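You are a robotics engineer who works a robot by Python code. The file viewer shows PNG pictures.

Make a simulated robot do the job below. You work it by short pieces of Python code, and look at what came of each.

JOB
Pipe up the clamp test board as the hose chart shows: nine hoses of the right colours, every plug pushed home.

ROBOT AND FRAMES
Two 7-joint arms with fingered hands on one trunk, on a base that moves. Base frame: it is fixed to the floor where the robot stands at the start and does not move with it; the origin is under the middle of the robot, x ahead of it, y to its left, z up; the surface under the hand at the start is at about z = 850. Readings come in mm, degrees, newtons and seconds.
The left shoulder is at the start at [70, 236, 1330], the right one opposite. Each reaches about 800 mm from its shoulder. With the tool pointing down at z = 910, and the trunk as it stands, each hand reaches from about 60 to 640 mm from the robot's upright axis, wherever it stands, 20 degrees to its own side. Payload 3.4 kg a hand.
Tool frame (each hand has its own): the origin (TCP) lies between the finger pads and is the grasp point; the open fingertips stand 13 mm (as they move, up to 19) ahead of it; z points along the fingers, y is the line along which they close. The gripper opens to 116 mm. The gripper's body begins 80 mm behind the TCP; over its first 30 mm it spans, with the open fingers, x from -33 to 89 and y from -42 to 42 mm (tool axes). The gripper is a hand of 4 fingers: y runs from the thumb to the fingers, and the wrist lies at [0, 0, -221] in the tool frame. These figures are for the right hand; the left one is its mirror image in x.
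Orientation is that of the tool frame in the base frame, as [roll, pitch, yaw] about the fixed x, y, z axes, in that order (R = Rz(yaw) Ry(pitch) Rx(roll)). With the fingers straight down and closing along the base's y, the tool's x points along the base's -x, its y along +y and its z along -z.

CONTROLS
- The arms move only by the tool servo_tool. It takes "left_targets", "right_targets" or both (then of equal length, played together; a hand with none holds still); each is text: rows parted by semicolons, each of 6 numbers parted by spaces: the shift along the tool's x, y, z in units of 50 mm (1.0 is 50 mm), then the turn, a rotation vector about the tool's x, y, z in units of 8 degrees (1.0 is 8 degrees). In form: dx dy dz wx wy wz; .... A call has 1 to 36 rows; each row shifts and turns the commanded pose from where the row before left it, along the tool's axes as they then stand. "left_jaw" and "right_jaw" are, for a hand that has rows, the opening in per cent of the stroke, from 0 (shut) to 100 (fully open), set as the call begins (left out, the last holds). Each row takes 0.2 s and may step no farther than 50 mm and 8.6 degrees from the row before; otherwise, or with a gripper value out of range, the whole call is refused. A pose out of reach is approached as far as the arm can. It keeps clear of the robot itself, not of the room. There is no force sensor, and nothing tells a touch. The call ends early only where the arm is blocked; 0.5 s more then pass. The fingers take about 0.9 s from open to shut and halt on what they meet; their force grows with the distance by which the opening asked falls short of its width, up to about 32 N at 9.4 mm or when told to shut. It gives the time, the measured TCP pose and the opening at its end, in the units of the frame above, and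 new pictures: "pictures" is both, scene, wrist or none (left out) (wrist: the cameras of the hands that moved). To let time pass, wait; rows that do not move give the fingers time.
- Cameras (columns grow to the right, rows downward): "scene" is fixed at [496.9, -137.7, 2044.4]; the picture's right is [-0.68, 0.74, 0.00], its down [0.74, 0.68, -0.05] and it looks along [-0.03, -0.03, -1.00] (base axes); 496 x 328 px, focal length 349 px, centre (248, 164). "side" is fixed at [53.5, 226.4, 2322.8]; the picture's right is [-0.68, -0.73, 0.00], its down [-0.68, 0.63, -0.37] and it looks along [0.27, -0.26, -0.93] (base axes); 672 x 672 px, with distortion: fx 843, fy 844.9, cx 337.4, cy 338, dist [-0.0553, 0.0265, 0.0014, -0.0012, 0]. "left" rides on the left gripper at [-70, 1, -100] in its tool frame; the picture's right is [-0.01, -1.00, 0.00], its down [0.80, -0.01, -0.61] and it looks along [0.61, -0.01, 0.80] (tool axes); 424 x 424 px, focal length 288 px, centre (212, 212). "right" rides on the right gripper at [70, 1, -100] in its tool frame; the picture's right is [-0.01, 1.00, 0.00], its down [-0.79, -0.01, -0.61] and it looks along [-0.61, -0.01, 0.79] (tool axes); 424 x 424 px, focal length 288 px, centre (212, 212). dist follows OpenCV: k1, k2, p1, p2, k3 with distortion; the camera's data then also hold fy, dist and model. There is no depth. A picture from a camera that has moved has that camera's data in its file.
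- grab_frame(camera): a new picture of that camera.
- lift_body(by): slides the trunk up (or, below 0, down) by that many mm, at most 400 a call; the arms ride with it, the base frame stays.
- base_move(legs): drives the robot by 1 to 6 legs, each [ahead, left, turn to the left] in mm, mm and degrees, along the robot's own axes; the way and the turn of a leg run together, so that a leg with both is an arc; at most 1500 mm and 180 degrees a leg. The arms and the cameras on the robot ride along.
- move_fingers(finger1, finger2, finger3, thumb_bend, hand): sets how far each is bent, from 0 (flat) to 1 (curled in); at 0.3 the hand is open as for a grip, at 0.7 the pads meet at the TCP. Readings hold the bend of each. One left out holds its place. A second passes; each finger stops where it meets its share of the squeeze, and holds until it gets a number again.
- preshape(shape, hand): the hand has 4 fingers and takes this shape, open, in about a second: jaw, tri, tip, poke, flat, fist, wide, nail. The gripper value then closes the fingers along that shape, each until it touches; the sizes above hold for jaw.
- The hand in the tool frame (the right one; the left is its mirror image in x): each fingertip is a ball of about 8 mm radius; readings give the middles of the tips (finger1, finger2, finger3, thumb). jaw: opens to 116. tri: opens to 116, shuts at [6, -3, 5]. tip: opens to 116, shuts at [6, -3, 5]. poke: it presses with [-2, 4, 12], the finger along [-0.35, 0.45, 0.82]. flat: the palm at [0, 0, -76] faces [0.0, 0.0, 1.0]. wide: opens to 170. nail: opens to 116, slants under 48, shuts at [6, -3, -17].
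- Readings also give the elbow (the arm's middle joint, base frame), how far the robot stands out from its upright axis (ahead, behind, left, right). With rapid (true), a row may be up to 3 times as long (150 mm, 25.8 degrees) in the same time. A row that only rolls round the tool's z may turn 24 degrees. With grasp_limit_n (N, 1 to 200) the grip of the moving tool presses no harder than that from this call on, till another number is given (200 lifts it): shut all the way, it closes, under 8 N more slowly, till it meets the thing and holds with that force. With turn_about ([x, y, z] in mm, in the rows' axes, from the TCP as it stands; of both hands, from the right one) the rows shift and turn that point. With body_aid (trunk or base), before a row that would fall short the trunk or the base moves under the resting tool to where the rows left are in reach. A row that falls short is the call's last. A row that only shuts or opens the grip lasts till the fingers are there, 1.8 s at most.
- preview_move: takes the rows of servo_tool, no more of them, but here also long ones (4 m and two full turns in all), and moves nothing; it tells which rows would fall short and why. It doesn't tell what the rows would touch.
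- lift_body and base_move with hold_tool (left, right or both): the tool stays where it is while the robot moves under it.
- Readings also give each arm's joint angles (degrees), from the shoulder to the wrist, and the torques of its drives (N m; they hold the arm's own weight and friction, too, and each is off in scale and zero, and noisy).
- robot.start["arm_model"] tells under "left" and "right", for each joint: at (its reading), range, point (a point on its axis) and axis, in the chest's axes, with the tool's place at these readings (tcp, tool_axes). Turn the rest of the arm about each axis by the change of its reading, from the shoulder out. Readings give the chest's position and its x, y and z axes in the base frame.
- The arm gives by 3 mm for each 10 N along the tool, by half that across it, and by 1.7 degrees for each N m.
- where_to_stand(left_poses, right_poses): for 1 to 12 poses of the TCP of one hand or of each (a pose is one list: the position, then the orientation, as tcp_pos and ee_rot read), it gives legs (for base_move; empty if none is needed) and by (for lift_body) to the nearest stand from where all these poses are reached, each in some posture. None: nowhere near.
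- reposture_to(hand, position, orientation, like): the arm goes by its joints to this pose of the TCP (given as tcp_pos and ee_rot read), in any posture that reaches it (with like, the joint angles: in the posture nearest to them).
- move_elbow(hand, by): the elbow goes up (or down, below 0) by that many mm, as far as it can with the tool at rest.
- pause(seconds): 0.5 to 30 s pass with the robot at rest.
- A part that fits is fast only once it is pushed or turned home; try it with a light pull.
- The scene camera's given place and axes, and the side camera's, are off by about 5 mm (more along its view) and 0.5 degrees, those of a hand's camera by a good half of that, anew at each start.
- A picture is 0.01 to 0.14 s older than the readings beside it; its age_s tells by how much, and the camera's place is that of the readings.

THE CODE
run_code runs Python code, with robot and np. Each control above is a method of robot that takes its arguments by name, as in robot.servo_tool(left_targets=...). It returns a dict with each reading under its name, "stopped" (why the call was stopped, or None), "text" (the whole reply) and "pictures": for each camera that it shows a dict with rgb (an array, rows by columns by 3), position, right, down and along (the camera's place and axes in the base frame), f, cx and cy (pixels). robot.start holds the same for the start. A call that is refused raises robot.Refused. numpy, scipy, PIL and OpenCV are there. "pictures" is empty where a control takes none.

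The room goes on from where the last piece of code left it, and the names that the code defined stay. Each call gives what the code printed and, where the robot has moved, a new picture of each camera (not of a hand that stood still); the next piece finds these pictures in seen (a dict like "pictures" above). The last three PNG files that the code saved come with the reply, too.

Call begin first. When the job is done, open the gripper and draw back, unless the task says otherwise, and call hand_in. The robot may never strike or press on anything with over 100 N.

Request:
begin()

```text
The code runs in /workdir/runs/start0.
clock: 0.0
left_tcp_pos: [500.3, 195.6, 987.9]
left_ee_rot: [-179.9, -0.1, -180.0]
left_width: 116.0
left_shape: jaw
left_bend: [0.3, 0.3, 0.3, 0.3]
left_fingertips: [[-18.7, 66.5, 5.3], [18.8, 66.3, 5.4], [18.3, -66.2, 4.3], [-18.6, -66.2, 4.7]]
left_joint angles: [28.6, 11.2, -17.2, 91.3, 19.6, -115.2, 109.0]
left_joint torques: [10.27, 0.05, 2.14, 4.33, -0.01, 0.06, 0.04]
left_elbow: [224.2, 282.5, 1104.3]
right_tcp_pos: [432.6, -195.0, 1116.6]
right_ee_rot: [179.9, -0.2, 180.0]
right_width: 116.1
right_shape: jaw
right_bend: [0.3, 0.3, 0.3, 0.3]
right_fingertips: [[19.4, 66.2, 5.4], [-18.7, 65.8, 4.9], [-19.5, -65.5, 5.1], [18.9, -66.3, 5.6]]
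right_joint angles: [56.0, 45.5, -48.8, 114.3, -106.2, 112.6, 146.9]
right_joint torques: [14.67, 1.52, 5.45, 1.36, -0.03, 0.01, -0.09]
right_elbow: [249.4, -416.0, 1229.3]
trunk travel left (down, up): [-837.0, 103.0]
robot x, y, heading: [2.5, -1.2, 0.0]
stands out: [596.0, 263.0, 343.0, 492.0]
chest position: [2.3, -0.4, 1330.8]
chest axes: [[1.0, 0.0, -0.0028], [0.0, 1.0, 0.0004], [0.0028, -0.0004, 1.0]]
at 0 s; pictures: scene, right, left, side
```

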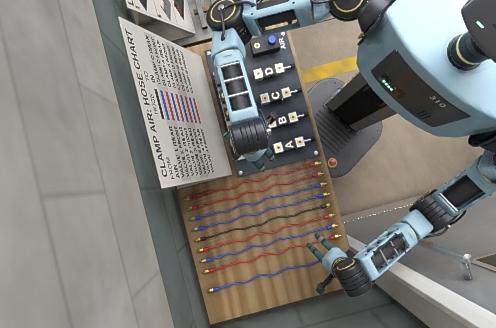

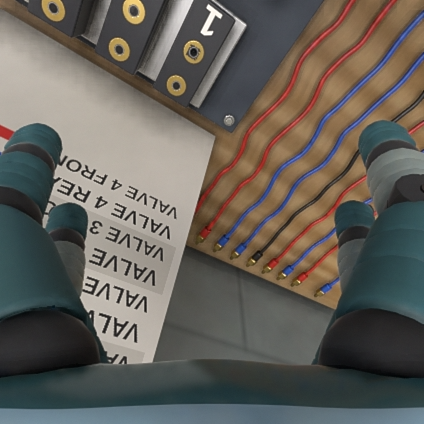

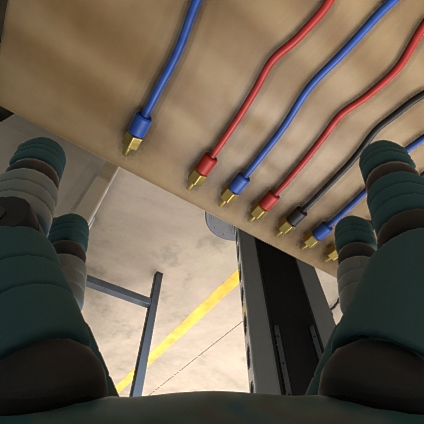

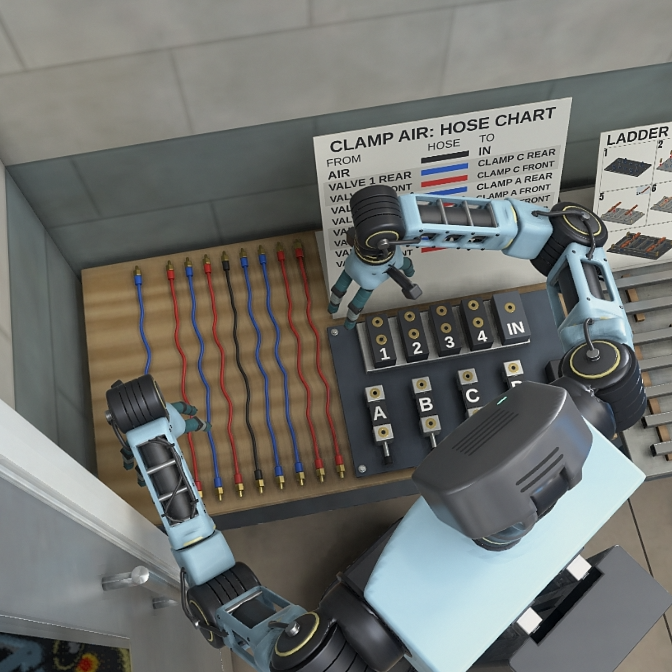

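```python
import os, json
from PIL import Image
import cv2
print(os.getcwd())
s=robot.start
print(s.keys())
for k,v in s['pictures'].items():
    print(k,{a:(b if a!='rgb' else b.shape) for a,b in v.items()})
print(json.dumps(s['arm_model'],default=lambda o:o.tolist() if hasattr(o,'tolist') else str(o)))
def save(img,name,scale=1,crop=None):
    im=Image.fromarray(img)
    if crop: im=im.crop(crop)
    if scale!=1: im=im.resize((int(im.width*scale),int(im.height*scale)),Image.LANCZOS)
    im.save(name)
save(s['pictures']['side']['rgb'],'a.png',3,(300,80,672,500))
save(s['pictures']['scene']['rgb'],'b.png',4,(100,0,380,328))
```

```text
/workdir/runs/start0
dict_keys(['stopped', 'text', 'clock', 'left_tcp_pos', 'left_ee_rot', 'left_width', 'left_shape', 'left_bend', 'left_fingertips', 'left_joint angles', 'left_joint torques', 'left_elbow', 'right_tcp_pos', 'right_ee_rot', 'right_width', 'right_shape', 'right_bend', 'right_fingertips', 'right_joint angles', 'right_joint torques', 'right_elbow', 'trunk travel left (down, up)', 'robot x, y, heading', 'stands out', 'chest position', 'chest axes', 'pictures', 'arm_model'])
scene {'position': array([ 496.9, -137.7, 2044.4]), 'right': array([-0.6762,  0.7367,  0.    ]), 'down': array([ 0.7359,  0.6755, -0.0462]), 'along': array([-0.034 , -0.0312, -0.9989]), 'f': 349.4, 'cx': 248.0, 'cy': 164.0, 'age_s': 0.077, 'rgb': (328, 496, 3)}
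right {'position': array([ 363.6, -194.6, 1217. ]), 'right': array([ 9.2e-03,  1.0e+00, -8.0e-04]), 'down': array([ 0.7958, -0.0069,  0.6055]), 'along': array([ 0.6054, -0.0063, -0.7958]), 'f': 287.8, 'cx': 212.0, 'cy': 212.0, 'age_s': 0.046, 'rgb': (424, 424, 3)}
left {'position': array([ 569.3,  195.8, 1087.8]), 'right': array([ 0.0086, -1.    , -0.0018]), 'down': array([-0.794 , -0.008 ,  0.6079]), 'along': array([-0.6079, -0.0038, -0.794 ]), 'f': 287.8, 'cx': 212.0, 'cy': 212.0, 'age_s': 0.033, 'rgb': (424, 424, 3)}
side {'position': array([  53.5,  226.4, 2322.8]), 'right': array([-0.6815, -0.7318,  0.    ]), 'down': array([-0.6785,  0.6319, -0.3747]), 'along': array([ 0.2742, -0.2554, -0.9271]), 'f': 843.0, 'cx': 337.4, 'cy': 338.0, 'fy': 844.9, 'dist': array([-0.0553,  0.0265,  0.0014, -0.0012,  0.    ]), 'model': 'radial', 'age_s': 0.101, 'rgb': (672, 672, 3)}
{"left": {"at": [28.61, 11.16, -17.22, 91.31, 19.6, -115.17, 109.01], "range": [[-66.0, 170.0], [-23.0, 147.0], [-147.0, 147.0], [2.0, 144.0], [-164.0, 164.0], [-115.0, 115.0], [-172.0, 172.0]], "point": [[66.3, 169.7, 0.2], [66.3, 236.6, 0.2], [105.1, 252.4, -70.4], [220.2, 281.1, -223.3], [317.3, 257.8, -206.0], [493.5, 197.0, -117.5], [493.7, 197.0, -172.5]], "axis": [[0.0, -1.0, 0.0004], [0.8766, 0.0002, 0.4812], [-0.4721, -0.1932, 0.8601], [-0.1706, -0.9372, -0.3041], [-0.8538, 0.2946, -0.4291], [-0.3257, -0.9455, -0.0011], [-0.0043, 0.0003, 1.0]], "slides": [false, false, false, false, false, false, false], "tcp": [494.4, 197.0, -338.9], "tool_axes": [[-1.0, 0.0, -0.0043], [0.0, 1.0, -0.0003], [0.0043, -0.0003, -1.0]]}, "right": {"at": [55.96, 45.55, -48.8, 114.25, -106.24, 112.57, 146.9], "range": [[-66.0, 170.0], [-23.0, 147.0], [-147.0, 147.0], [2.0, 144.0], [-164.0, 164.0], [-115.0, 115.0], [-172.0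, 172.0]], "point": [[66.3, -168.7, 0.3], [66.3, -235.6, 0.4], [114.0, -294.2, -31.6], [248.7, -415.8, -99.2], [322.2, -353.1, -69.1], [425.9, -193.4, 10.5], [426.2, -193.4, -44.5]], "axis": [[0.0, -1.0, 0.0004], [-0.5574, -0.0003, -0.8302], [0.5814, -0.714, -0.3901], [0.029, -0.461, 0.8869], [0.5025, 0.7738, 0.3857], [-0.8377, 0.5461, -0.0041], [0.0046, -0.0005, -1.0]], "slides": [false, false, false, false, false, false, false], "tcp": [427.0, -193.5, -210.9], "tool_axes": [[-1.0, 0.0, -0.0046], [0.0, 1.0, -0.0005], [0.0046, -0.0005, -1.0]]}}
at 0 s; pictures: a.png, b.png
```

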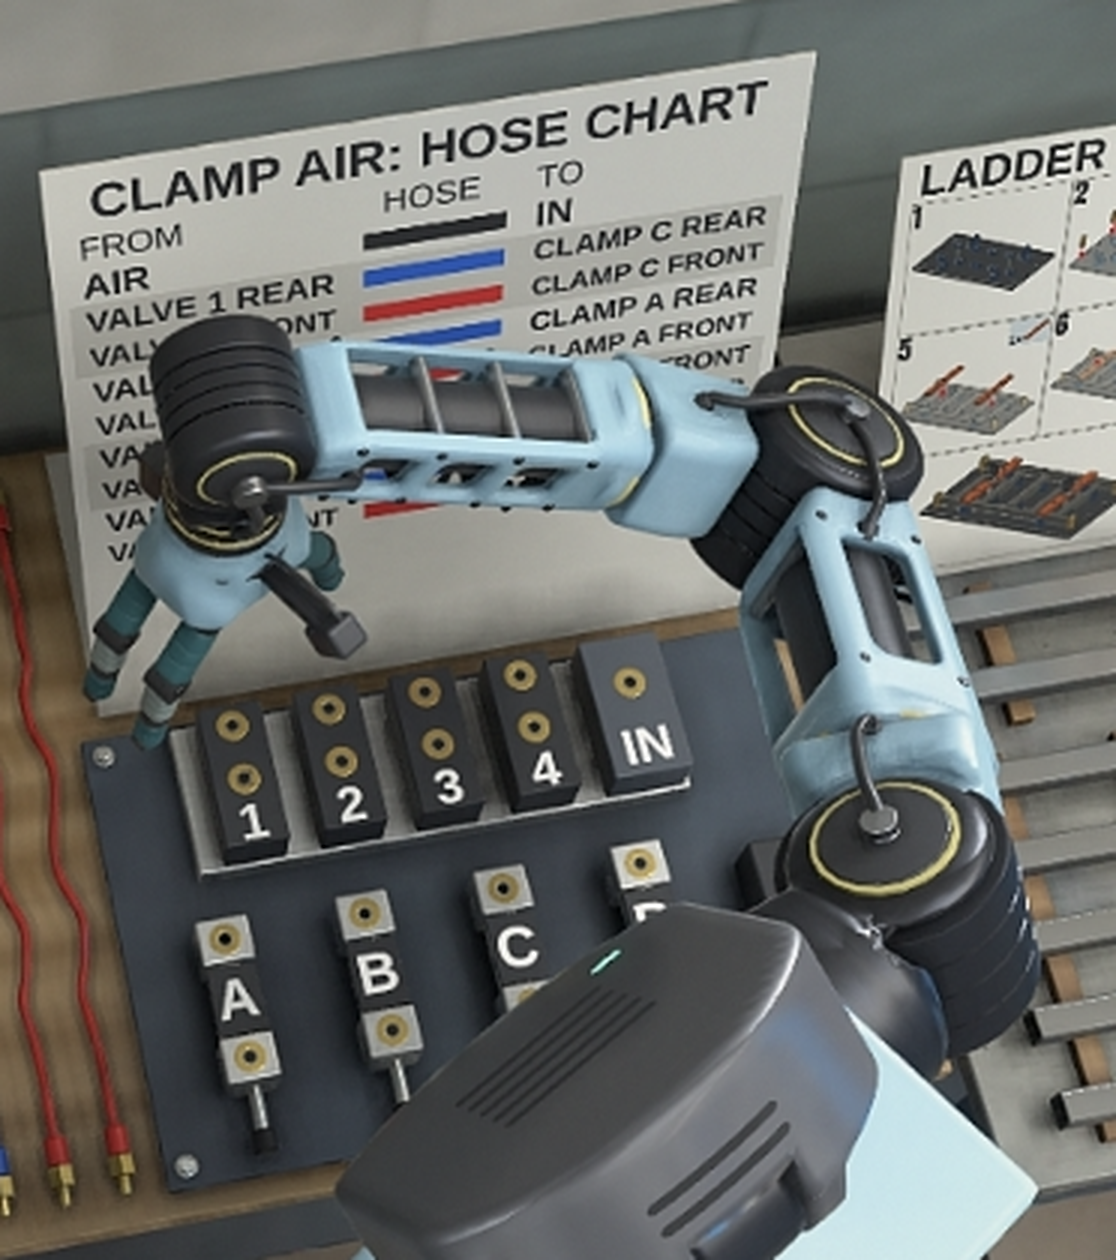

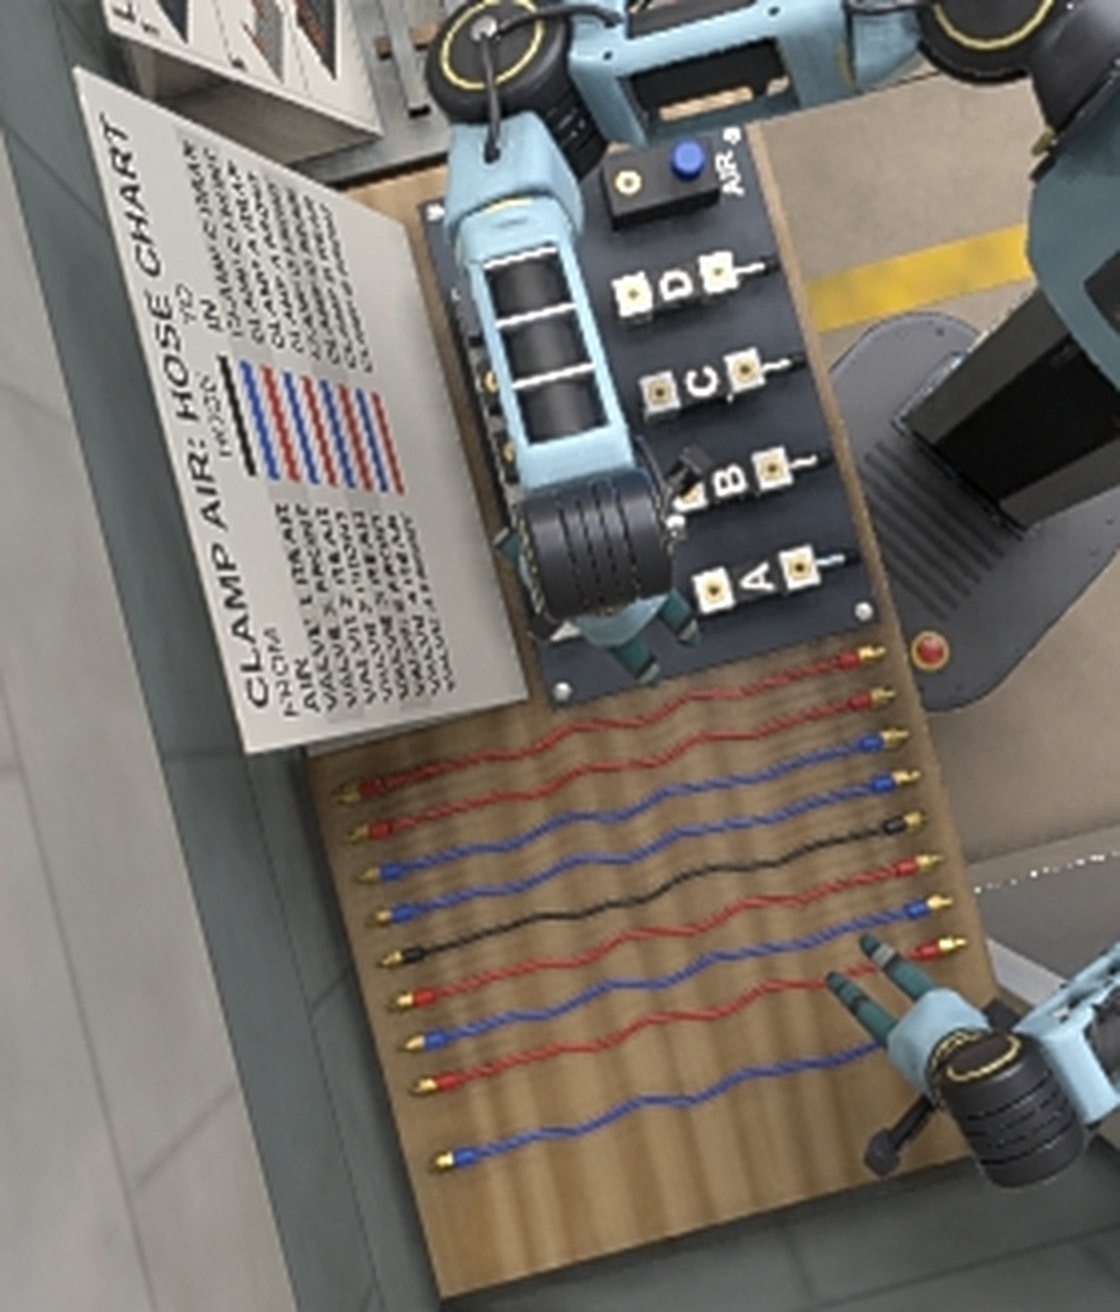

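```python
from scipy.spatial.transform import Rotation as Rot
np.set_printoptions(precision=1,suppress=True,linewidth=160)
def ray(cam,u,v):
    f=cam['f']; fy=cam.get('fy',f)
    if 'dist' in cam and cam['dist'] is not None:
        K=np.array([[f,0,cam['cx']],[0,fy,cam['cy']],[0,0,1.]])
        x,y=cv2.undistortPoints(np.array([[[u,v]]],float),K,np.array(cam['dist'],float))[0,0]
    else:
        x=(u-cam['cx'])/f; y=(v-cam['cy'])/fy
    d=np.array(cam['along'])+x*np.array(cam['right'])+y*np.array(cam['down'])
    return np.array(cam['position'],float),d/np.linalg.norm(d)
def bp(cam,u,v,z):
    o,d=ray(cam,u,v); return o+d*(z-o[2])/d[2]
def proj(cam,P):
    P=np.atleast_2d(np.array(P,float))-np.array(cam['position'])
    x=P@cam['right'];y=P@cam['down'];z=P@cam['along']
    x=x/z;y=y/z
    f=cam['f']; fy=cam.get('fy',f)
    if 'dist' in cam and cam['dist'] is not None:
        k1,k2,p1,p2,k3=cam['dist']; r2=x*x+y*y
        rad=1+k1*r2+k2*r2*r2+k3*r2**3
        x,y=x*rad+2*p1*x*y+p2*(r2+2*x*x), y*rad+p1*(r2+2*y*y)+2*p2*x*y
    return np.stack([cam['cx']+f*x,cam['cy']+fy*y],1).squeeze()
def tri(obs):
    A=np.zeros((3,3));b=np.zeros(3);rs=[]
    for cam,u,v in obs:
        o,d=ray(cam,u,v);M=np.eye(3)-np.outer(d,d);A+=M;b+=M@o;rs.append((o,M))
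    p=np.linalg.solve(A,b)
    return p,[round(float(np.linalg.norm(M@(p-o))),1) for o,M in rs]
P0=s['pictures']
sc=P0['scene'];sd=P0['side']
for n,(u,v) in dict(tfl=(82,268),tnl=(107,518),b_fl=(327,326),b_nl=(357,477),blue_far=(138,272),red_far=(298,248),red_near=(342,470),A_rear=(375,393),A_front=(383,432),V1r=(377,321),V1f=(381,339),IN=(510,307),Drear=(513,368),chartTL=(313,137)).items():
    print(n,bp(sd,u,v,850),bp(sd,u,v,900))
for n,(u,v) in dict(tfl=(210,324),Arear=(278.5,147.5),Afront=(300,142),air=(257,45.5),blue_far=(212,290),red_far=(188,198),red_near=(316,163.5)).items():
    print(n,bp(sc,u,v,850),bp(sc,u,v,900))
print(tri([(sd,375,393),(sc,278.5,147.5)]))
print(tri([(sd,383,432),(sc,300,142)]))
print(tri([(sd,377,321),(P0['right'],176,85)]))
print(tri([(sd,381,339),(P0['right'],194,52)]))
print(tri([(sd,313,137),(sc,161.5,188)]))
print(tri([(sd,572,97),(sc,119,16.5)]))
print(tri([(sd,333,318.5),(sc,231.5,174.5)]))
```

```text
tfl [938.2  86.  850. ] [908.2  90.7 900. ]
tnl [515.7 344.4 850. ] [500.1 340.4 900. ]
b_fl [ 520.4 -181.6  850. ] [ 504.6 -167.7  900. ]
b_nl [271.8 -24.4 850. ] [264.4 -15.9 900. ]
blue_far [855.9  10.8 850. ] [828.6  18.1 900. ]
red_far [ 681.7 -252.7  850. ] [ 660.4 -236.4  900. ]
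red_near [299.1 -13.6 850. ] [290.8  -5.5 900. ]
A_rear [ 362.5 -155.8  850. ] [ 352.  -142.8  900. ]
A_front [ 299.4 -115.2  850. ] [ 291.1 -103.6  900. ]
V1r [ 463.3 -258.1  850. ] [ 449.3 -241.7  900. ]
V1f [ 431.6 -238.1  850. ] [ 418.8 -222.3  900. ]
IN [ 310.3 -465.4  850. ] [ 301.6 -441.9  900. ]
Drear [ 222.1 -377.9  850. ] [ 216.4 -357.4  900. ]
chartTL [ 855.4 -450.8  850. ] [ 828.1 -427.8  900. ]
tfl [937.8  94.2 850. ] [919.3  84.4 900. ]
Arear [ 343.8 -136.3  850. ] [ 350.2 -136.3  900. ]
Afront [279.9 -94.6 850. ] [289.  -96.4 900. ]
air [ 131.3 -430.9  850. ] [ 146.6 -418.6  900. ]
blue_far [851.   22.8 850. ] [836.1  16.1 900. ]
red_far [ 679.9 -247.2  850. ] [ 672.2 -242.6  900. ]
red_near [297.6  -4.7 850. ] [306.  -10.3 900. ]
(array([ 350.6, -137.9,  912.6]), [2.0, 2.0])
(array([290.1, -98.6, 913.7]), [2.2, 2.2])
(array([ 431.9, -226.5,  947.7]), [4.1, 4.1])
(array([ 405.1, -209.3,  944.3]), [2.5, 2.5])
(array([ 644.9, -272.7, 1236.8]), [0.3, 0.3])
(array([ 419.2, -618. , 1246.4]), [0.9, 0.9])
(array([ 519.1, -193. ,  869.7]), [2.2, 2.2])
at 0 s; pictures: none, as the robot has not moved
```

```python
import time
TH=np.radians(-33.2)
RT=Rot.from_euler('z',TH).as_matrix()   # table frame axes (V away, L left, Z up) in base
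def T2B(p): return RT@np.array(p,float)
def B2T(p): return RT.T@np.array(p,float)
st=dict(robot.start)
def upd(r):
    global st
    for k,v in r.items():
        if k not in('pictures',): st[k]=v
    if r.get('stopped'): print('STOPPED:',r['stopped'])
    return r
def pose(h):
    return np.array(st[h+'_tcp_pos'],float),Rot.from_euler('xyz',st[h+'_ee_rot'],degrees=True).as_matrix()
def rows_between(p0,R0,p1,R1,step=40,astep=8,n=None):
    rv=Rot.from_matrix(R0.T@R1).as_rotvec()
    if n is None:
        n=int(max(1,np.ceil(np.linalg.norm(p1-p0)/step),np.ceil(np.degrees(np.linalg.norm(rv))/astep)))
    rows=[];R=R0.copy()
    dR=Rot.from_rotvec(rv/n).as_matrix()
    for i in range(n):
        d=R.T@((p1-p0)/n)
        rows.append(np.r_[d/50,np.degrees(rv/n)/8]);R=R@dR
    return rows
def fmt(rows): return '; '.join(' '.join('%.5f'%x for x in r) for r in rows)
def show(h):
    p,R=pose(h)
    print(h,'T',B2T(p),'x',np.round(RT.T@R[:,0],2).tolist(),'z',np.round(RT.T@R[:,2],2).tolist(),'w',st[h+'_width'],'q',st[h+'_joint angles'],'elb',B2T(st[h+'_elbow']))
p,R=pose('right')
rows=rows_between(p,R,T2B([380,-260,1130]),R)
print(robot.preview_move(right_targets=fmt(rows))['text'])
show('left');show('right')
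```

```text
right hand would fall short: row 6, 7, 8, 9 (row 6: joint 4 at its end (1 is at the shoulder); short by 29.0 mm and 0.0 degrees; the last pose is in reach with the trunk moved by -100.0 mm; with body_aid the robot looks for a place from which the rows are in reach)
right fingertips at the last pose, as now bent (base frame): [[155.0, -358.0, 1125.0], [193.0, -358.0, 1125.0], [193.0, -490.0, 1125.0], [155.0, -490.0, 1125.0]]
left T [311.5 437.6 987.9] x [-0.84, -0.55, 0.0] z [-0.0, -0.0, -1.0] w 116.0 q [28.6, 11.2, -17.2, 91.3, 19.6, -115.2, 109.0] elb [  32.9  359.1 1104.3]
right T [ 468.8   73.7 1116.6] x [-0.84, -0.55, 0.0] z [-0.0, -0.0, -1.0] w 116.1 q [56.0, 45.5, -48.8, 114.3, -106.2, 112.6, 146.9] elb [ 436.5 -211.5 1229.3]
at 0 s; pictures: scene, side
```

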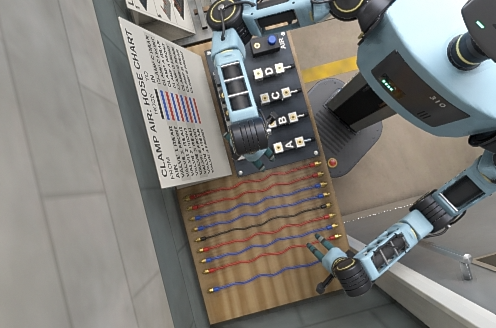

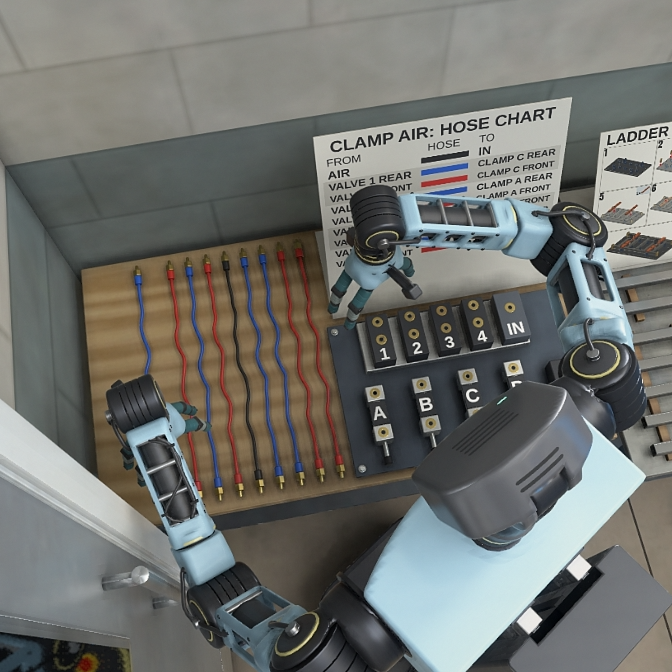

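```python
AM=robot.start['arm_model']
def fk(h,q,full=False):
    m=AM[h];R=np.eye(3);t=np.zeros(3);pts=[];axs=[]
    for i in range(7):
        a=np.array(m['axis'][i]);a=a/np.linalg.norm(a);p=np.array(m['point'][i])
        pts.append(R@p+t);axs.append(R@a)
        Ri=Rot.from_rotvec(a*np.radians(q[i]-m['at'][i])).as_matrix()
        t=R@(p-Ri@p)+t;R=R@Ri
    P=R@np.array(m['tcp'])+t;Rt=R@np.array(m['tool_axes']).T
    return (P,Rt,np.array(pts),np.array(axs)) if full else (P,Rt)
for h in('left','right'):
    P,Rt,pts,axs=fk(h,[0,0,0,0,0,0,0],True);print(h,P,'\n',np.round(Rt,2),'\n',pts,'\n',np.round(axs,2))
L=P0['left']
for u,v in[(160,275),(150,300),(137,392),(88,280),(240,275),(120,385),(215,225),(117,168),(92,220)]:
    print(u,v,B2T(bp(L,u,v,0)))
for u,v in[(345,235),(496,300),(420,328),(496,265),(465,258),(360,214),(335,178),(382,135),(315,82),(496,200),(440,328)]:
    print('sc',u,v,B2T(bp(sc,u,v,0)),B2T(bp(sc,u,v,850)))
for u,v in[(0,400),(200,610),(230,660),(140,575),(100,585),(160,600),(672,600),(500,672)]:
    print('sd',u,v,B2T(bp(sd,u,v,0)),B2T(bp(sd,u,v,850)),B2T(bp(sd,u,v,1500)))
save(P0['scene']['rgb'],'b.png',3,(296,100,496,328))
save(P0['left']['rgb'],'a.png',2.5)
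save(P0['side']['rgb'],'c.png',3,(0,372,300,672))
```

```text
left [  68.4  236.2 -798.2] 
 [[ 0.  1.  0.]
 [ 1. -0. -0.]
 [-0.  0. -1.]] 
 [[  66.3  169.7    0.2]
 [  66.3  236.6    0.2]
 [  66.6  236.5  -81.9]
 [  95.7  236.5 -273.2]
 [  67.3  236.4 -370.5]
 [  67.8  236.3 -576.8]
 [  67.9  236.3 -631.8]] 
 [[ 0. -1.  0.]
 [ 1.  0.  0.]
 [-0.  0.  1.]
 [-0. -1.  0.]
 [-0.  0.  1.]
 [ 0. -1.  0.]
 [-0.  0.  1.]]
right [  68.7 -235.8 -798. ] 
 [[ 0.  1.  0.]
 [ 1. -0. -0.]
 [-0.  0. -1.]] 
 [[  66.3 -168.7    0.3]
 [  66.4 -235.6    0.4]
 [  66.6 -235.6  -81.7]
 [  95.9 -235.7 -273.1]
 [  67.5 -235.7 -370.3]
 [  68.1 -235.7 -576.6]
 [  68.2 -235.7 -631.6]] 
 [[ 0. -1.  0.]
 [-1.  0. -0.]
 [ 0. -0. -1.]
 [-0. -1.  0.]
 [ 0. -0. -1.]
 [-0. -1.  0.]
 [ 0. -0. -1.]]
160 275 [-868.    10.6    0. ]
150 300 [-1112.7   -46.7     0. ]
137 392 [-2430.9  -564.8     0. ]
88 280 [-1140.6   338.5     0. ]
240 275 [-613.3 -369.6    0. ]
120 385 [-2377.4  -376.9     0. ]
215 225 [-383.8  -41.9    0. ]
117 168 [-353.5  483.1    0. ]
92 220 [-690.5  473.6    0. ]
sc 345 235 [ 23.9 603.7   0. ] [218.2 417.9 850. ]
sc 496 300 [-722.3 1175.9    0. ] [-217.8  752.2  850. ]
sc 420 328 [-256.1 1220.4   -0. ] [ 54.6 778.2 850. ]
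sc 496 265 [-777.6  984.7    0. ] [-250.1  640.5  850. ]
sc 465 258 [-614.9  902.1    0. ] [-155.   592.2  850. ]
sc 360 214 [-92.  508.1   0. ] [150.4 362.1 850. ]
sc 335 178 [ -4.9 270.    0. ] [201.4 222.9 850. ]
sc 382 135 [-337.8   93.9    0. ] [  6.9 120.  850. ]
sc 315 82 [ -36.3 -308.1    0. ] [ 183.  -114.8  850. ]
sc 496 200 [-881.6  624.9    0. ] [-310.9  430.3  850. ]
sc 440 328 [-367.3 1248.6    0. ] [-10.3 794.7 850. ]
sd 0 400 [ 821.7 1058.6    0. ] [492.  751.2 850. ] [ 239.9  516.2 1500. ]
sd 200 610 [145.5 548.1   0. ] [ 63.3 427.6 850. ] [   0.4  335.4 1500. ]
sd 230 660 [  8.7 485.5   0. ] [-23.4 387.9 850. ] [ -48.1  313.2 1500. ]
sd 140 575 [261.8 697.1   0. ] [137. 522. 850.] [  41.6  388.2 1500. ]
sd 100 585 [253.4 805.3   0. ] [131.7 590.7 850. ] [  38.6  426.5 1500. ]
sd 160 600 [188.5 650.2   0. ] [ 90.5 492.3 850. ] [  15.6  371.6 1500. ]
sd 672 600 [ -47.1 -694.6    0. ] [ -58.9 -360.4  850. ] [ -67.8 -104.8 1500. ]
sd 500 672 [-139.8 -197.6    0. ] [-117.6  -45.3  850. ] [-100.7   71.2 1500. ]
at 0 s; pictures: b.png, a.png, c.png
```

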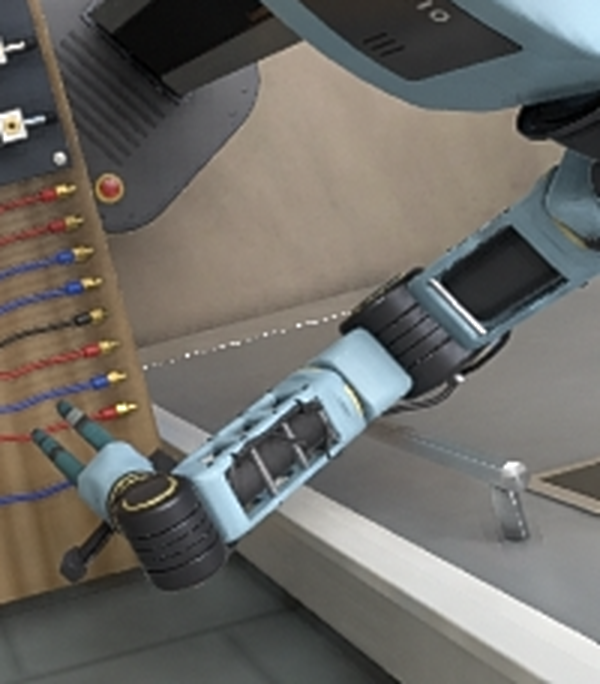

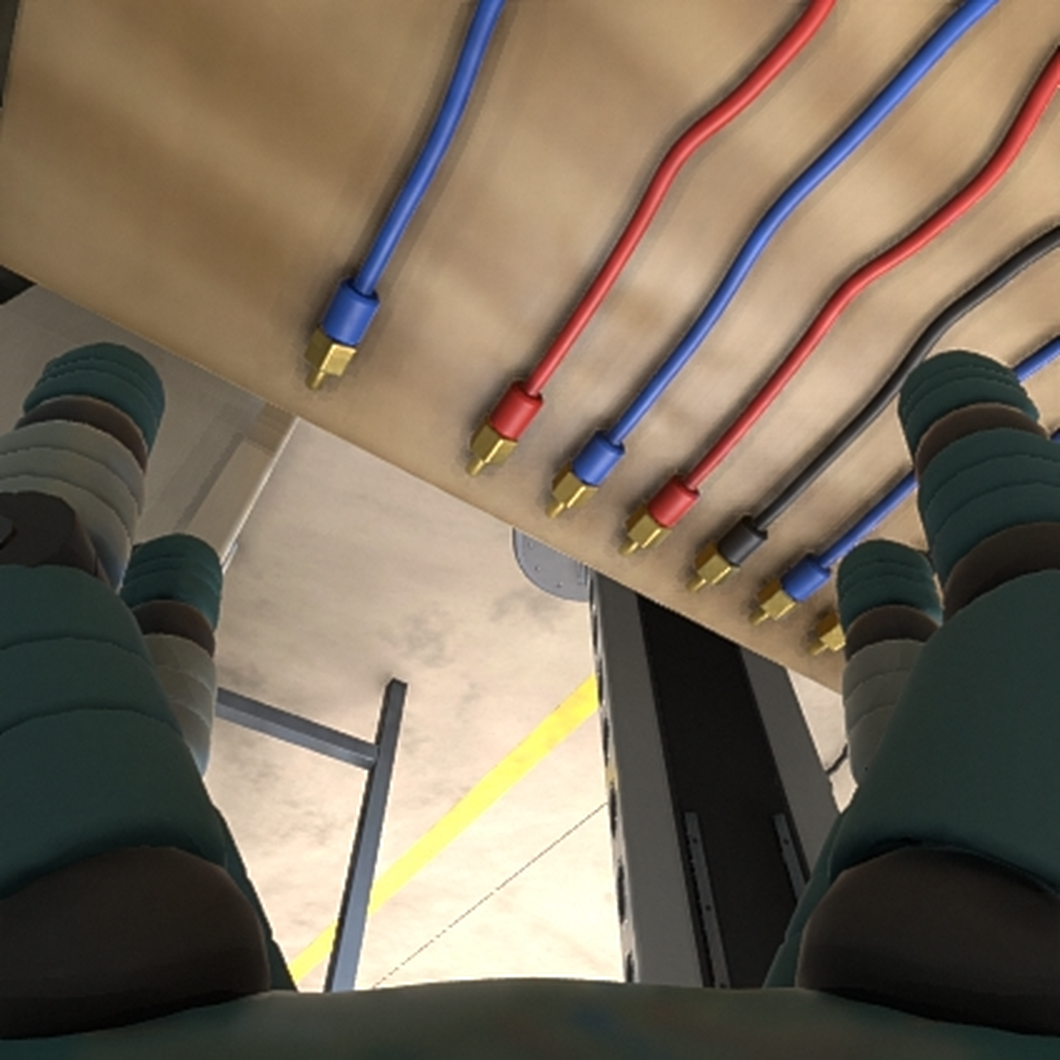

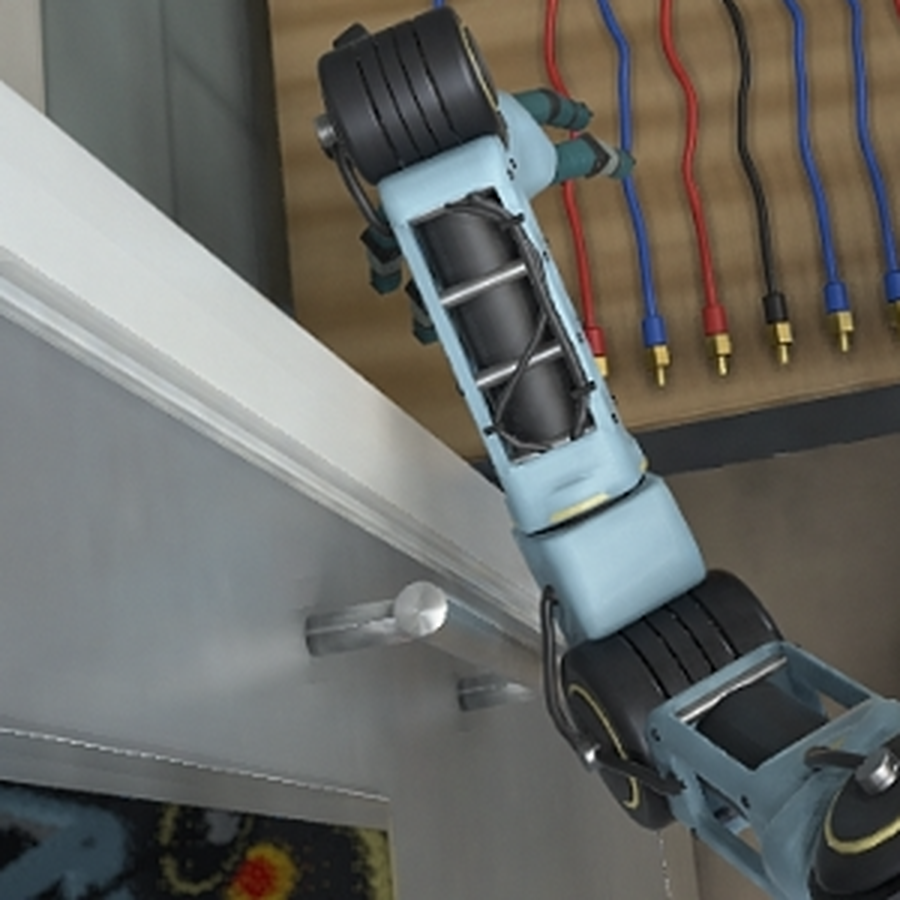

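```python
p,e=tri([(sd,140,575),(sc,467,257.5)]);print('handle top',B2T(p),e)
upd(robot.lift_body(by=60))
b=T2B([-120,0,0])
upd(robot.base_move(legs=[[b[0],b[1],0],[0,0,-33.2]]))
print(st['text'])
show('left');show('right')
```

```text
handle top [  73.9  434.1 1281.5] [0.9, 0.9]
STOPPED: stopped in leg 1: the robot was blocked (the scanner: something stands in an arm's way); the commanded pose is now the measured one
clock: 5.8
left_tcp_pos: [453.3, 226.5, 1048.2]
left_ee_rot: [180.0, -0.1, -180.0]
left_width: 116.0
left_shape: jaw
left_bend: [0.3, 0.3, 0.3, 0.3]
left_fingertips: [[-18.7, 66.5, 5.3], [18.8, 66.3, 5.4], [18.3, -66.2, 4.3], [-18.6, -66.2, 4.7]]
left_joint angles: [28.6, 11.0, -17.1, 91.2, 19.4, -115.3, 108.9]
left_joint torques: [10.27, -0.08, 2.22, 4.37, 0.0, 0.04, 0.05]
left_elbow: [174.9, 314.1, 1166.6]
right_tcp_pos: [385.9, -161.7, 1177.3]
right_ee_rot: [179.9, -0.2, 180.0]
right_width: 116.1
right_shape: jaw
right_bend: [0.3, 0.3, 0.3, 0.3]
right_fingertips: [[19.4, 66.2, 5.4], [-18.7, 65.8, 4.9], [-19.5, -65.5, 5.1], [18.9, -66.3, 5.6]]
right_joint angles: [56.0, 45.6, -48.9, 114.2, -106.2, 112.5, 146.9]
right_joint torques: [14.79, 1.49, 5.52, 1.4, 0.0, 0.02, -0.1]
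right_elbow: [205.6, -383.6, 1291.9]
trunk travel left (down, up): [-897.0, 43.0]
robot x, y, heading: [-43.1, 32.6, 0.1]
stands out: [596.0, 263.0, 342.0, 492.0]
chest position: [-42.7, 30.8, 1390.6]
chest axes: [[1.0, 0.0, -0.0028], [0.0, 1.0, 0.0004], [0.0028, -0.0004, 1.0]]
stopped in leg 1: the robot was blocked (the scanner: something stands in an arm's way); the commanded pose is now the measured one
left T [ 255.3  437.7 1048.2] x [-0.84, -0.55, 0.0] z [-0.0, -0.0, -1.0] w 116.0 q [28.6, 11.0, -17.1, 91.2, 19.4, -115.3, 108.9] elb [ -25.6  358.6 1166.6]
right T [ 411.4   76.  1177.3] x [-0.84, -0.55, 0.0] z [-0.0, -0.0, -1.0] w 116.1 q [56.0, 45.6, -48.9, 114.2, -106.2, 112.5, 146.9] elb [ 382.1 -208.4 1291.9]
at 6 s; pictures: scene, right, left, side
```

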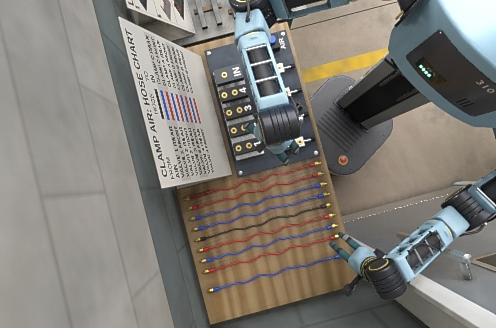

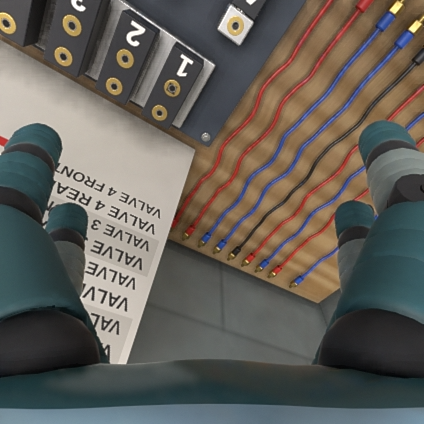

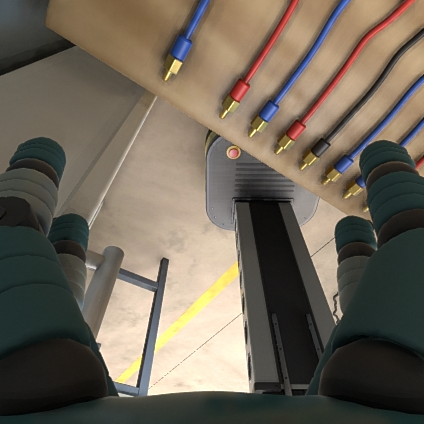

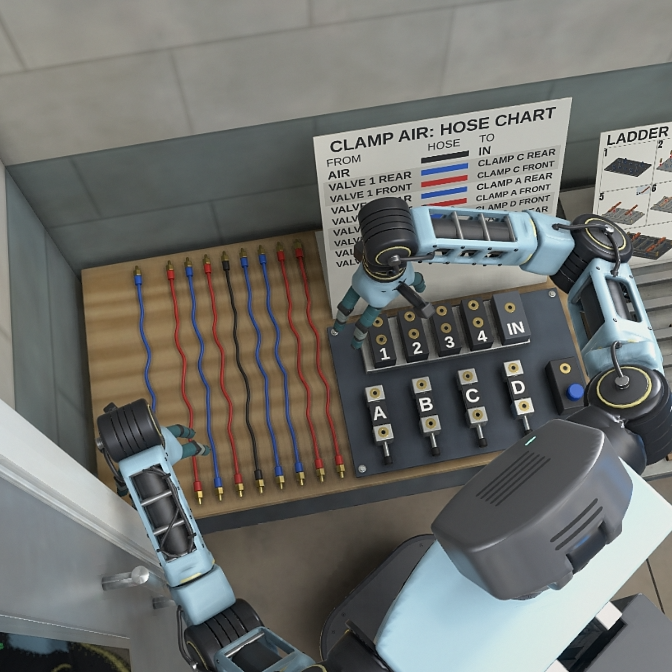

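```python
upd(robot.base_move(legs=[[0,0,-33.3]]))
print(st['text'])
show('left');show('right')
```

```text
clock: 8.0
left_tcp_pos: [478.4, -82.6, 1048.1]
left_ee_rot: [179.9, -0.1, 146.4]
left_width: 116.0
left_shape: jaw
left_bend: [0.3, 0.3, 0.3, 0.3]
left_fingertips: [[-18.7, 66.5, 5.3], [18.8, 66.3, 5.4], [18.3, -66.2, 4.3], [-18.6, -66.2, 4.7]]
left_joint angles: [28.6, 11.0, -17.1, 91.2, 19.4, -115.3, 108.9]
left_joint torques: [9.85, 0.41, 2.54, 4.77, 0.01, 0.06, 0.08]
left_elbow: [294.6, 139.7, 1167.7]
right_tcp_pos: [206.1, -369.7, 1176.6]
right_ee_rot: [-180.0, 0.0, 146.2]
right_width: 116.1
right_shape: jaw
right_bend: [0.3, 0.3, 0.3, 0.3]
right_fingertips: [[19.4, 66.2, 5.4], [-18.7, 65.8, 4.9], [-19.5, -65.5, 5.1], [18.9, -66.3, 5.6]]
right_joint angles: [56.0, 45.6, -48.9, 114.2, -106.2, 112.5, 146.9]
right_joint torques: [15.18, 1.2, 5.15, 1.4, -0.05, 0.07, -0.06]
right_elbow: [-64.7, -455.2, 1291.0]
trunk travel left (down, up): [-897.0, 43.0]
robot x, y, heading: [-49.5, 27.5, -33.4]
stands out: [596.0, 263.0, 342.0, 491.0]
chest position: [-44.2, 29.8, 1389.3]
chest axes: [[0.832, -0.5547, -0.0029], [0.5547, 0.8321, -0.0001], [0.0024, -0.0015, 1.0]]
left T [ 445.5  192.8 1048.1] x [-1.0, 0.01, 0.0] z [-0.0, 0.0, -1.0] w 116.0 q [28.6, 11.0, -17.1, 91.2, 19.4, -115.3, 108.9] elb [ 170.   278.2 1167.7]
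right T [ 374.9 -196.5 1176.6] x [-1.0, 0.01, -0.0] z [-0.0, -0.0, -1.0] w 116.1 q [56.0, 45.6, -48.9, 114.2, -106.2, 112.5, 146.9] elb [ 195.1 -416.3 1291. ]
at 8 s; pictures: scene, right, left, side
```

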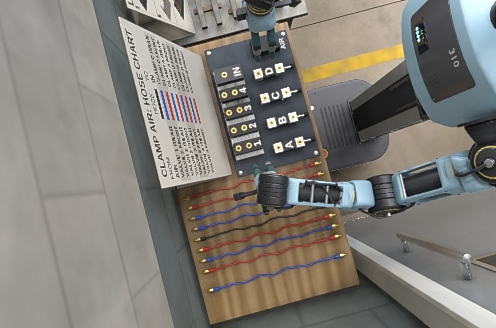

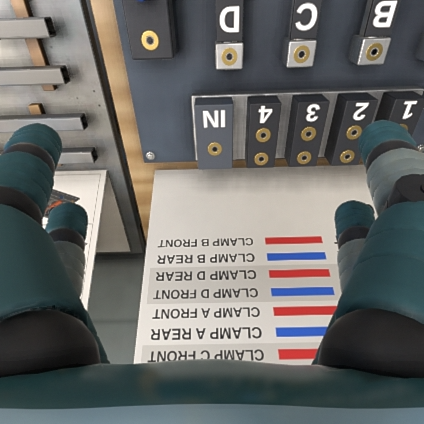

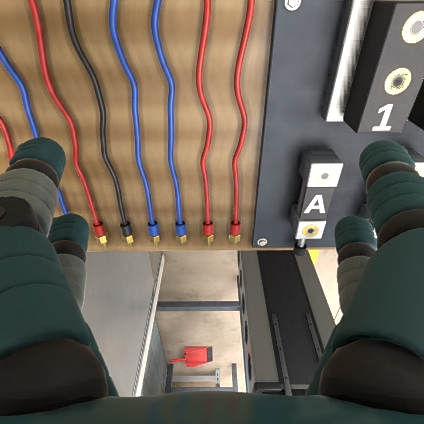

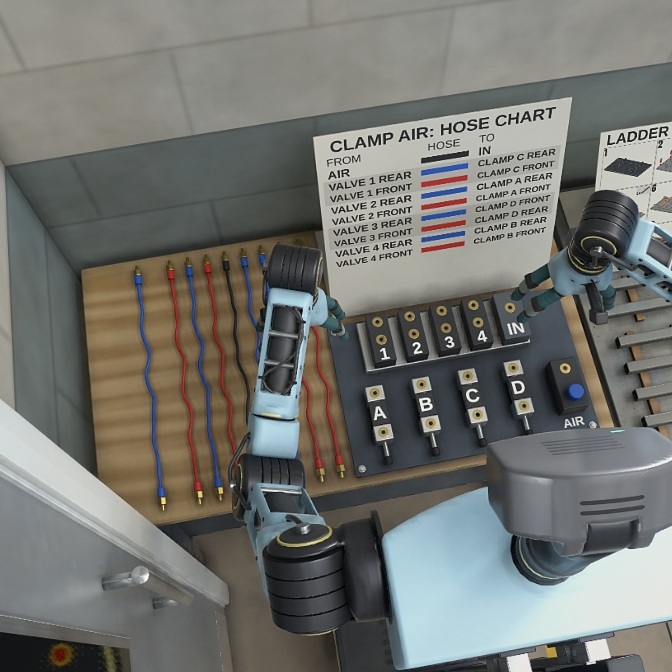

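```python
P1=dict(seen)
save(P1['side']['rgb'],'a.png',4,(310,90,590,290))
save(P1['side']['rgb'],'b.png',4,(320,280,620,490))
Z='0 0 0 0 0 0'
for shp in ['tip','tri','nail','jaw']:
    upd(robot.preshape(shape=shp,hand='right'))
    print(shp,'open',st['right_width'],st['right_bend'],st['right_fingertips'])
    for j in (40,25,12,0):
        upd(robot.servo_tool(right_targets=Z,right_jaw=j))
        print('  ',j,st['right_width'],st['right_bend'],st['right_fingertips'])
```

```text
tip open 116.1 [0.3, 0.3, 0.3, 0.3] [[19.4, 66.2, 5.4], [-18.7, 65.8, 4.9], [-19.5, -65.5, 5.1], [18.9, -66.3, 5.6]]
   40 45.6 [0.54, 0.54, 0.54, 0.54] [[18.8, 31.0, 5.7], [-19.1, 30.6, 5.6], [-18.7, -31.1, 4.6], [18.6, -31.1, 3.7]]
   25 29.9 [0.61, 0.61, 0.61, 0.6] [[19.3, 21.9, 3.8], [-19.2, 22.2, 3.6], [-19.1, -22.5, 3.8], [18.7, -22.2, 4.2]]
   12 12.1 [0.71, 0.7, 0.7, 0.66] [[18.9, 8.1, 2.4], [-19.5, 9.1, 2.1], [-18.8, -8.7, 2.2], [17.7, -11.0, 2.6]]
   0 0.0 [0.71, 0.72, 0.72, 0.72] [[18.6, 5.0, 5.2], [-18.8, 4.7, 4.2], [-18.9, -5.4, 4.3], [19.1, -4.7, 3.2]]
tri open 114.2 [0.35, 0.36, 0.36, 0.31] [[18.2, 58.5, 6.9], [-18.2, 57.6, 7.6], [-19.1, -56.2, 8.4], [18.3, -59.9, 6.8]]
   40 46.2 [0.55, 0.54, 0.54, 0.54] [[18.6, 31.3, 4.0], [-18.7, 31.1, 5.0], [-19.2, -31.2, 5.3], [19.1, -31.0, 3.5]]
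   25 29.2 [0.6, 0.6, 0.6, 0.6] [[19.3, 22.1, 3.7], [-19.6, 22.2, 4.0], [-19.2, -22.5, 4.0], [18.9, -21.9, 4.5]]
   12 13.8 [0.67, 0.67, 0.67, 0.65] [[19.0, 13.1, 4.8], [-18.8, 12.7, 4.1], [-18.8, -12.4, 3.7], [18.2, -14.2, 4.5]]
   0 0.0 [0.71, 0.72, 0.72, 0.71] [[19.2, 6.5, 4.8], [-18.6, 4.1, 4.1], [-19.6, -5.1, 5.0], [19.3, -3.0, 3.3]]
nail open 114.6 [0.35, 0.33, 0.33, 0.31] [[18.5, 58.0, 7.2], [-18.3, 61.0, 6.4], [-19.4, -61.1, 7.1], [19.1, -62.2, 5.7]]
   40 46.5 [0.59, 0.59, 0.59, 0.48] [[18.8, 28.0, -14.2], [-19.0, 28.3, -14.0], [-18.7, -28.0, -14.4], [19.7, -28.0, -14.0]]
   25 29.1 [0.64, 0.64, 0.64, 0.48] [[19.6, 22.7, -17.5], [-18.3, 22.5, -17.4], [-18.6, -22.5, -18.4], [20.0, -21.8, -17.6]]
   12 13.3 [0.71, 0.71, 0.71, 0.48] [[19.0, 14.1, -17.6], [-18.3, 14.5, -18.0], [-19.2, -13.5, -17.7], [19.1, -16.0, -17.7]]
   0 0.3 [0.77, 0.77, 0.77, 0.56] [[19.3, 5.4, -17.7], [-19.1, 4.3, -18.8], [-18.9, -5.6, -18.1], [19.7, -4.4, -19.5]]
jaw open 114.4 [0.34, 0.34, 0.34, 0.3] [[19.3, 60.3, 7.0], [-19.0, 60.6, 6.0], [-19.4, -60.2, 5.8], [19.4, -62.9, 5.9]]
   40 45.5 [0.54, 0.54, 0.54, 0.54] [[18.4, 30.7, 5.1], [-19.2, 30.7, 5.1], [-19.1, -31.0, 5.4], [18.6, -31.2, 5.0]]
   25 28.1 [0.6, 0.6, 0.6, 0.6] [[19.9, 21.5, 4.9], [-19.1, 22.3, 5.2], [-18.8, -21.9, 5.1], [18.5, -21.8, 5.4]]
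   12 13.4 [0.66, 0.66, 0.66, 0.65] [[18.6, 14.6, 3.6], [-19.3, 14.4, 3.8], [-18.9, -14.6, 3.8], [18.9, -15.2, 4.2]]
   0 0.1 [0.71, 0.72, 0.72, 0.72] [[19.1, 4.9, 4.1], [-19.0, 5.2, 3.6], [-19.1, -5.5, 4.2], [20.0, -3.8, 2.4]]
at 35 s; pictures: scene, right, side, a.png, b.png
```

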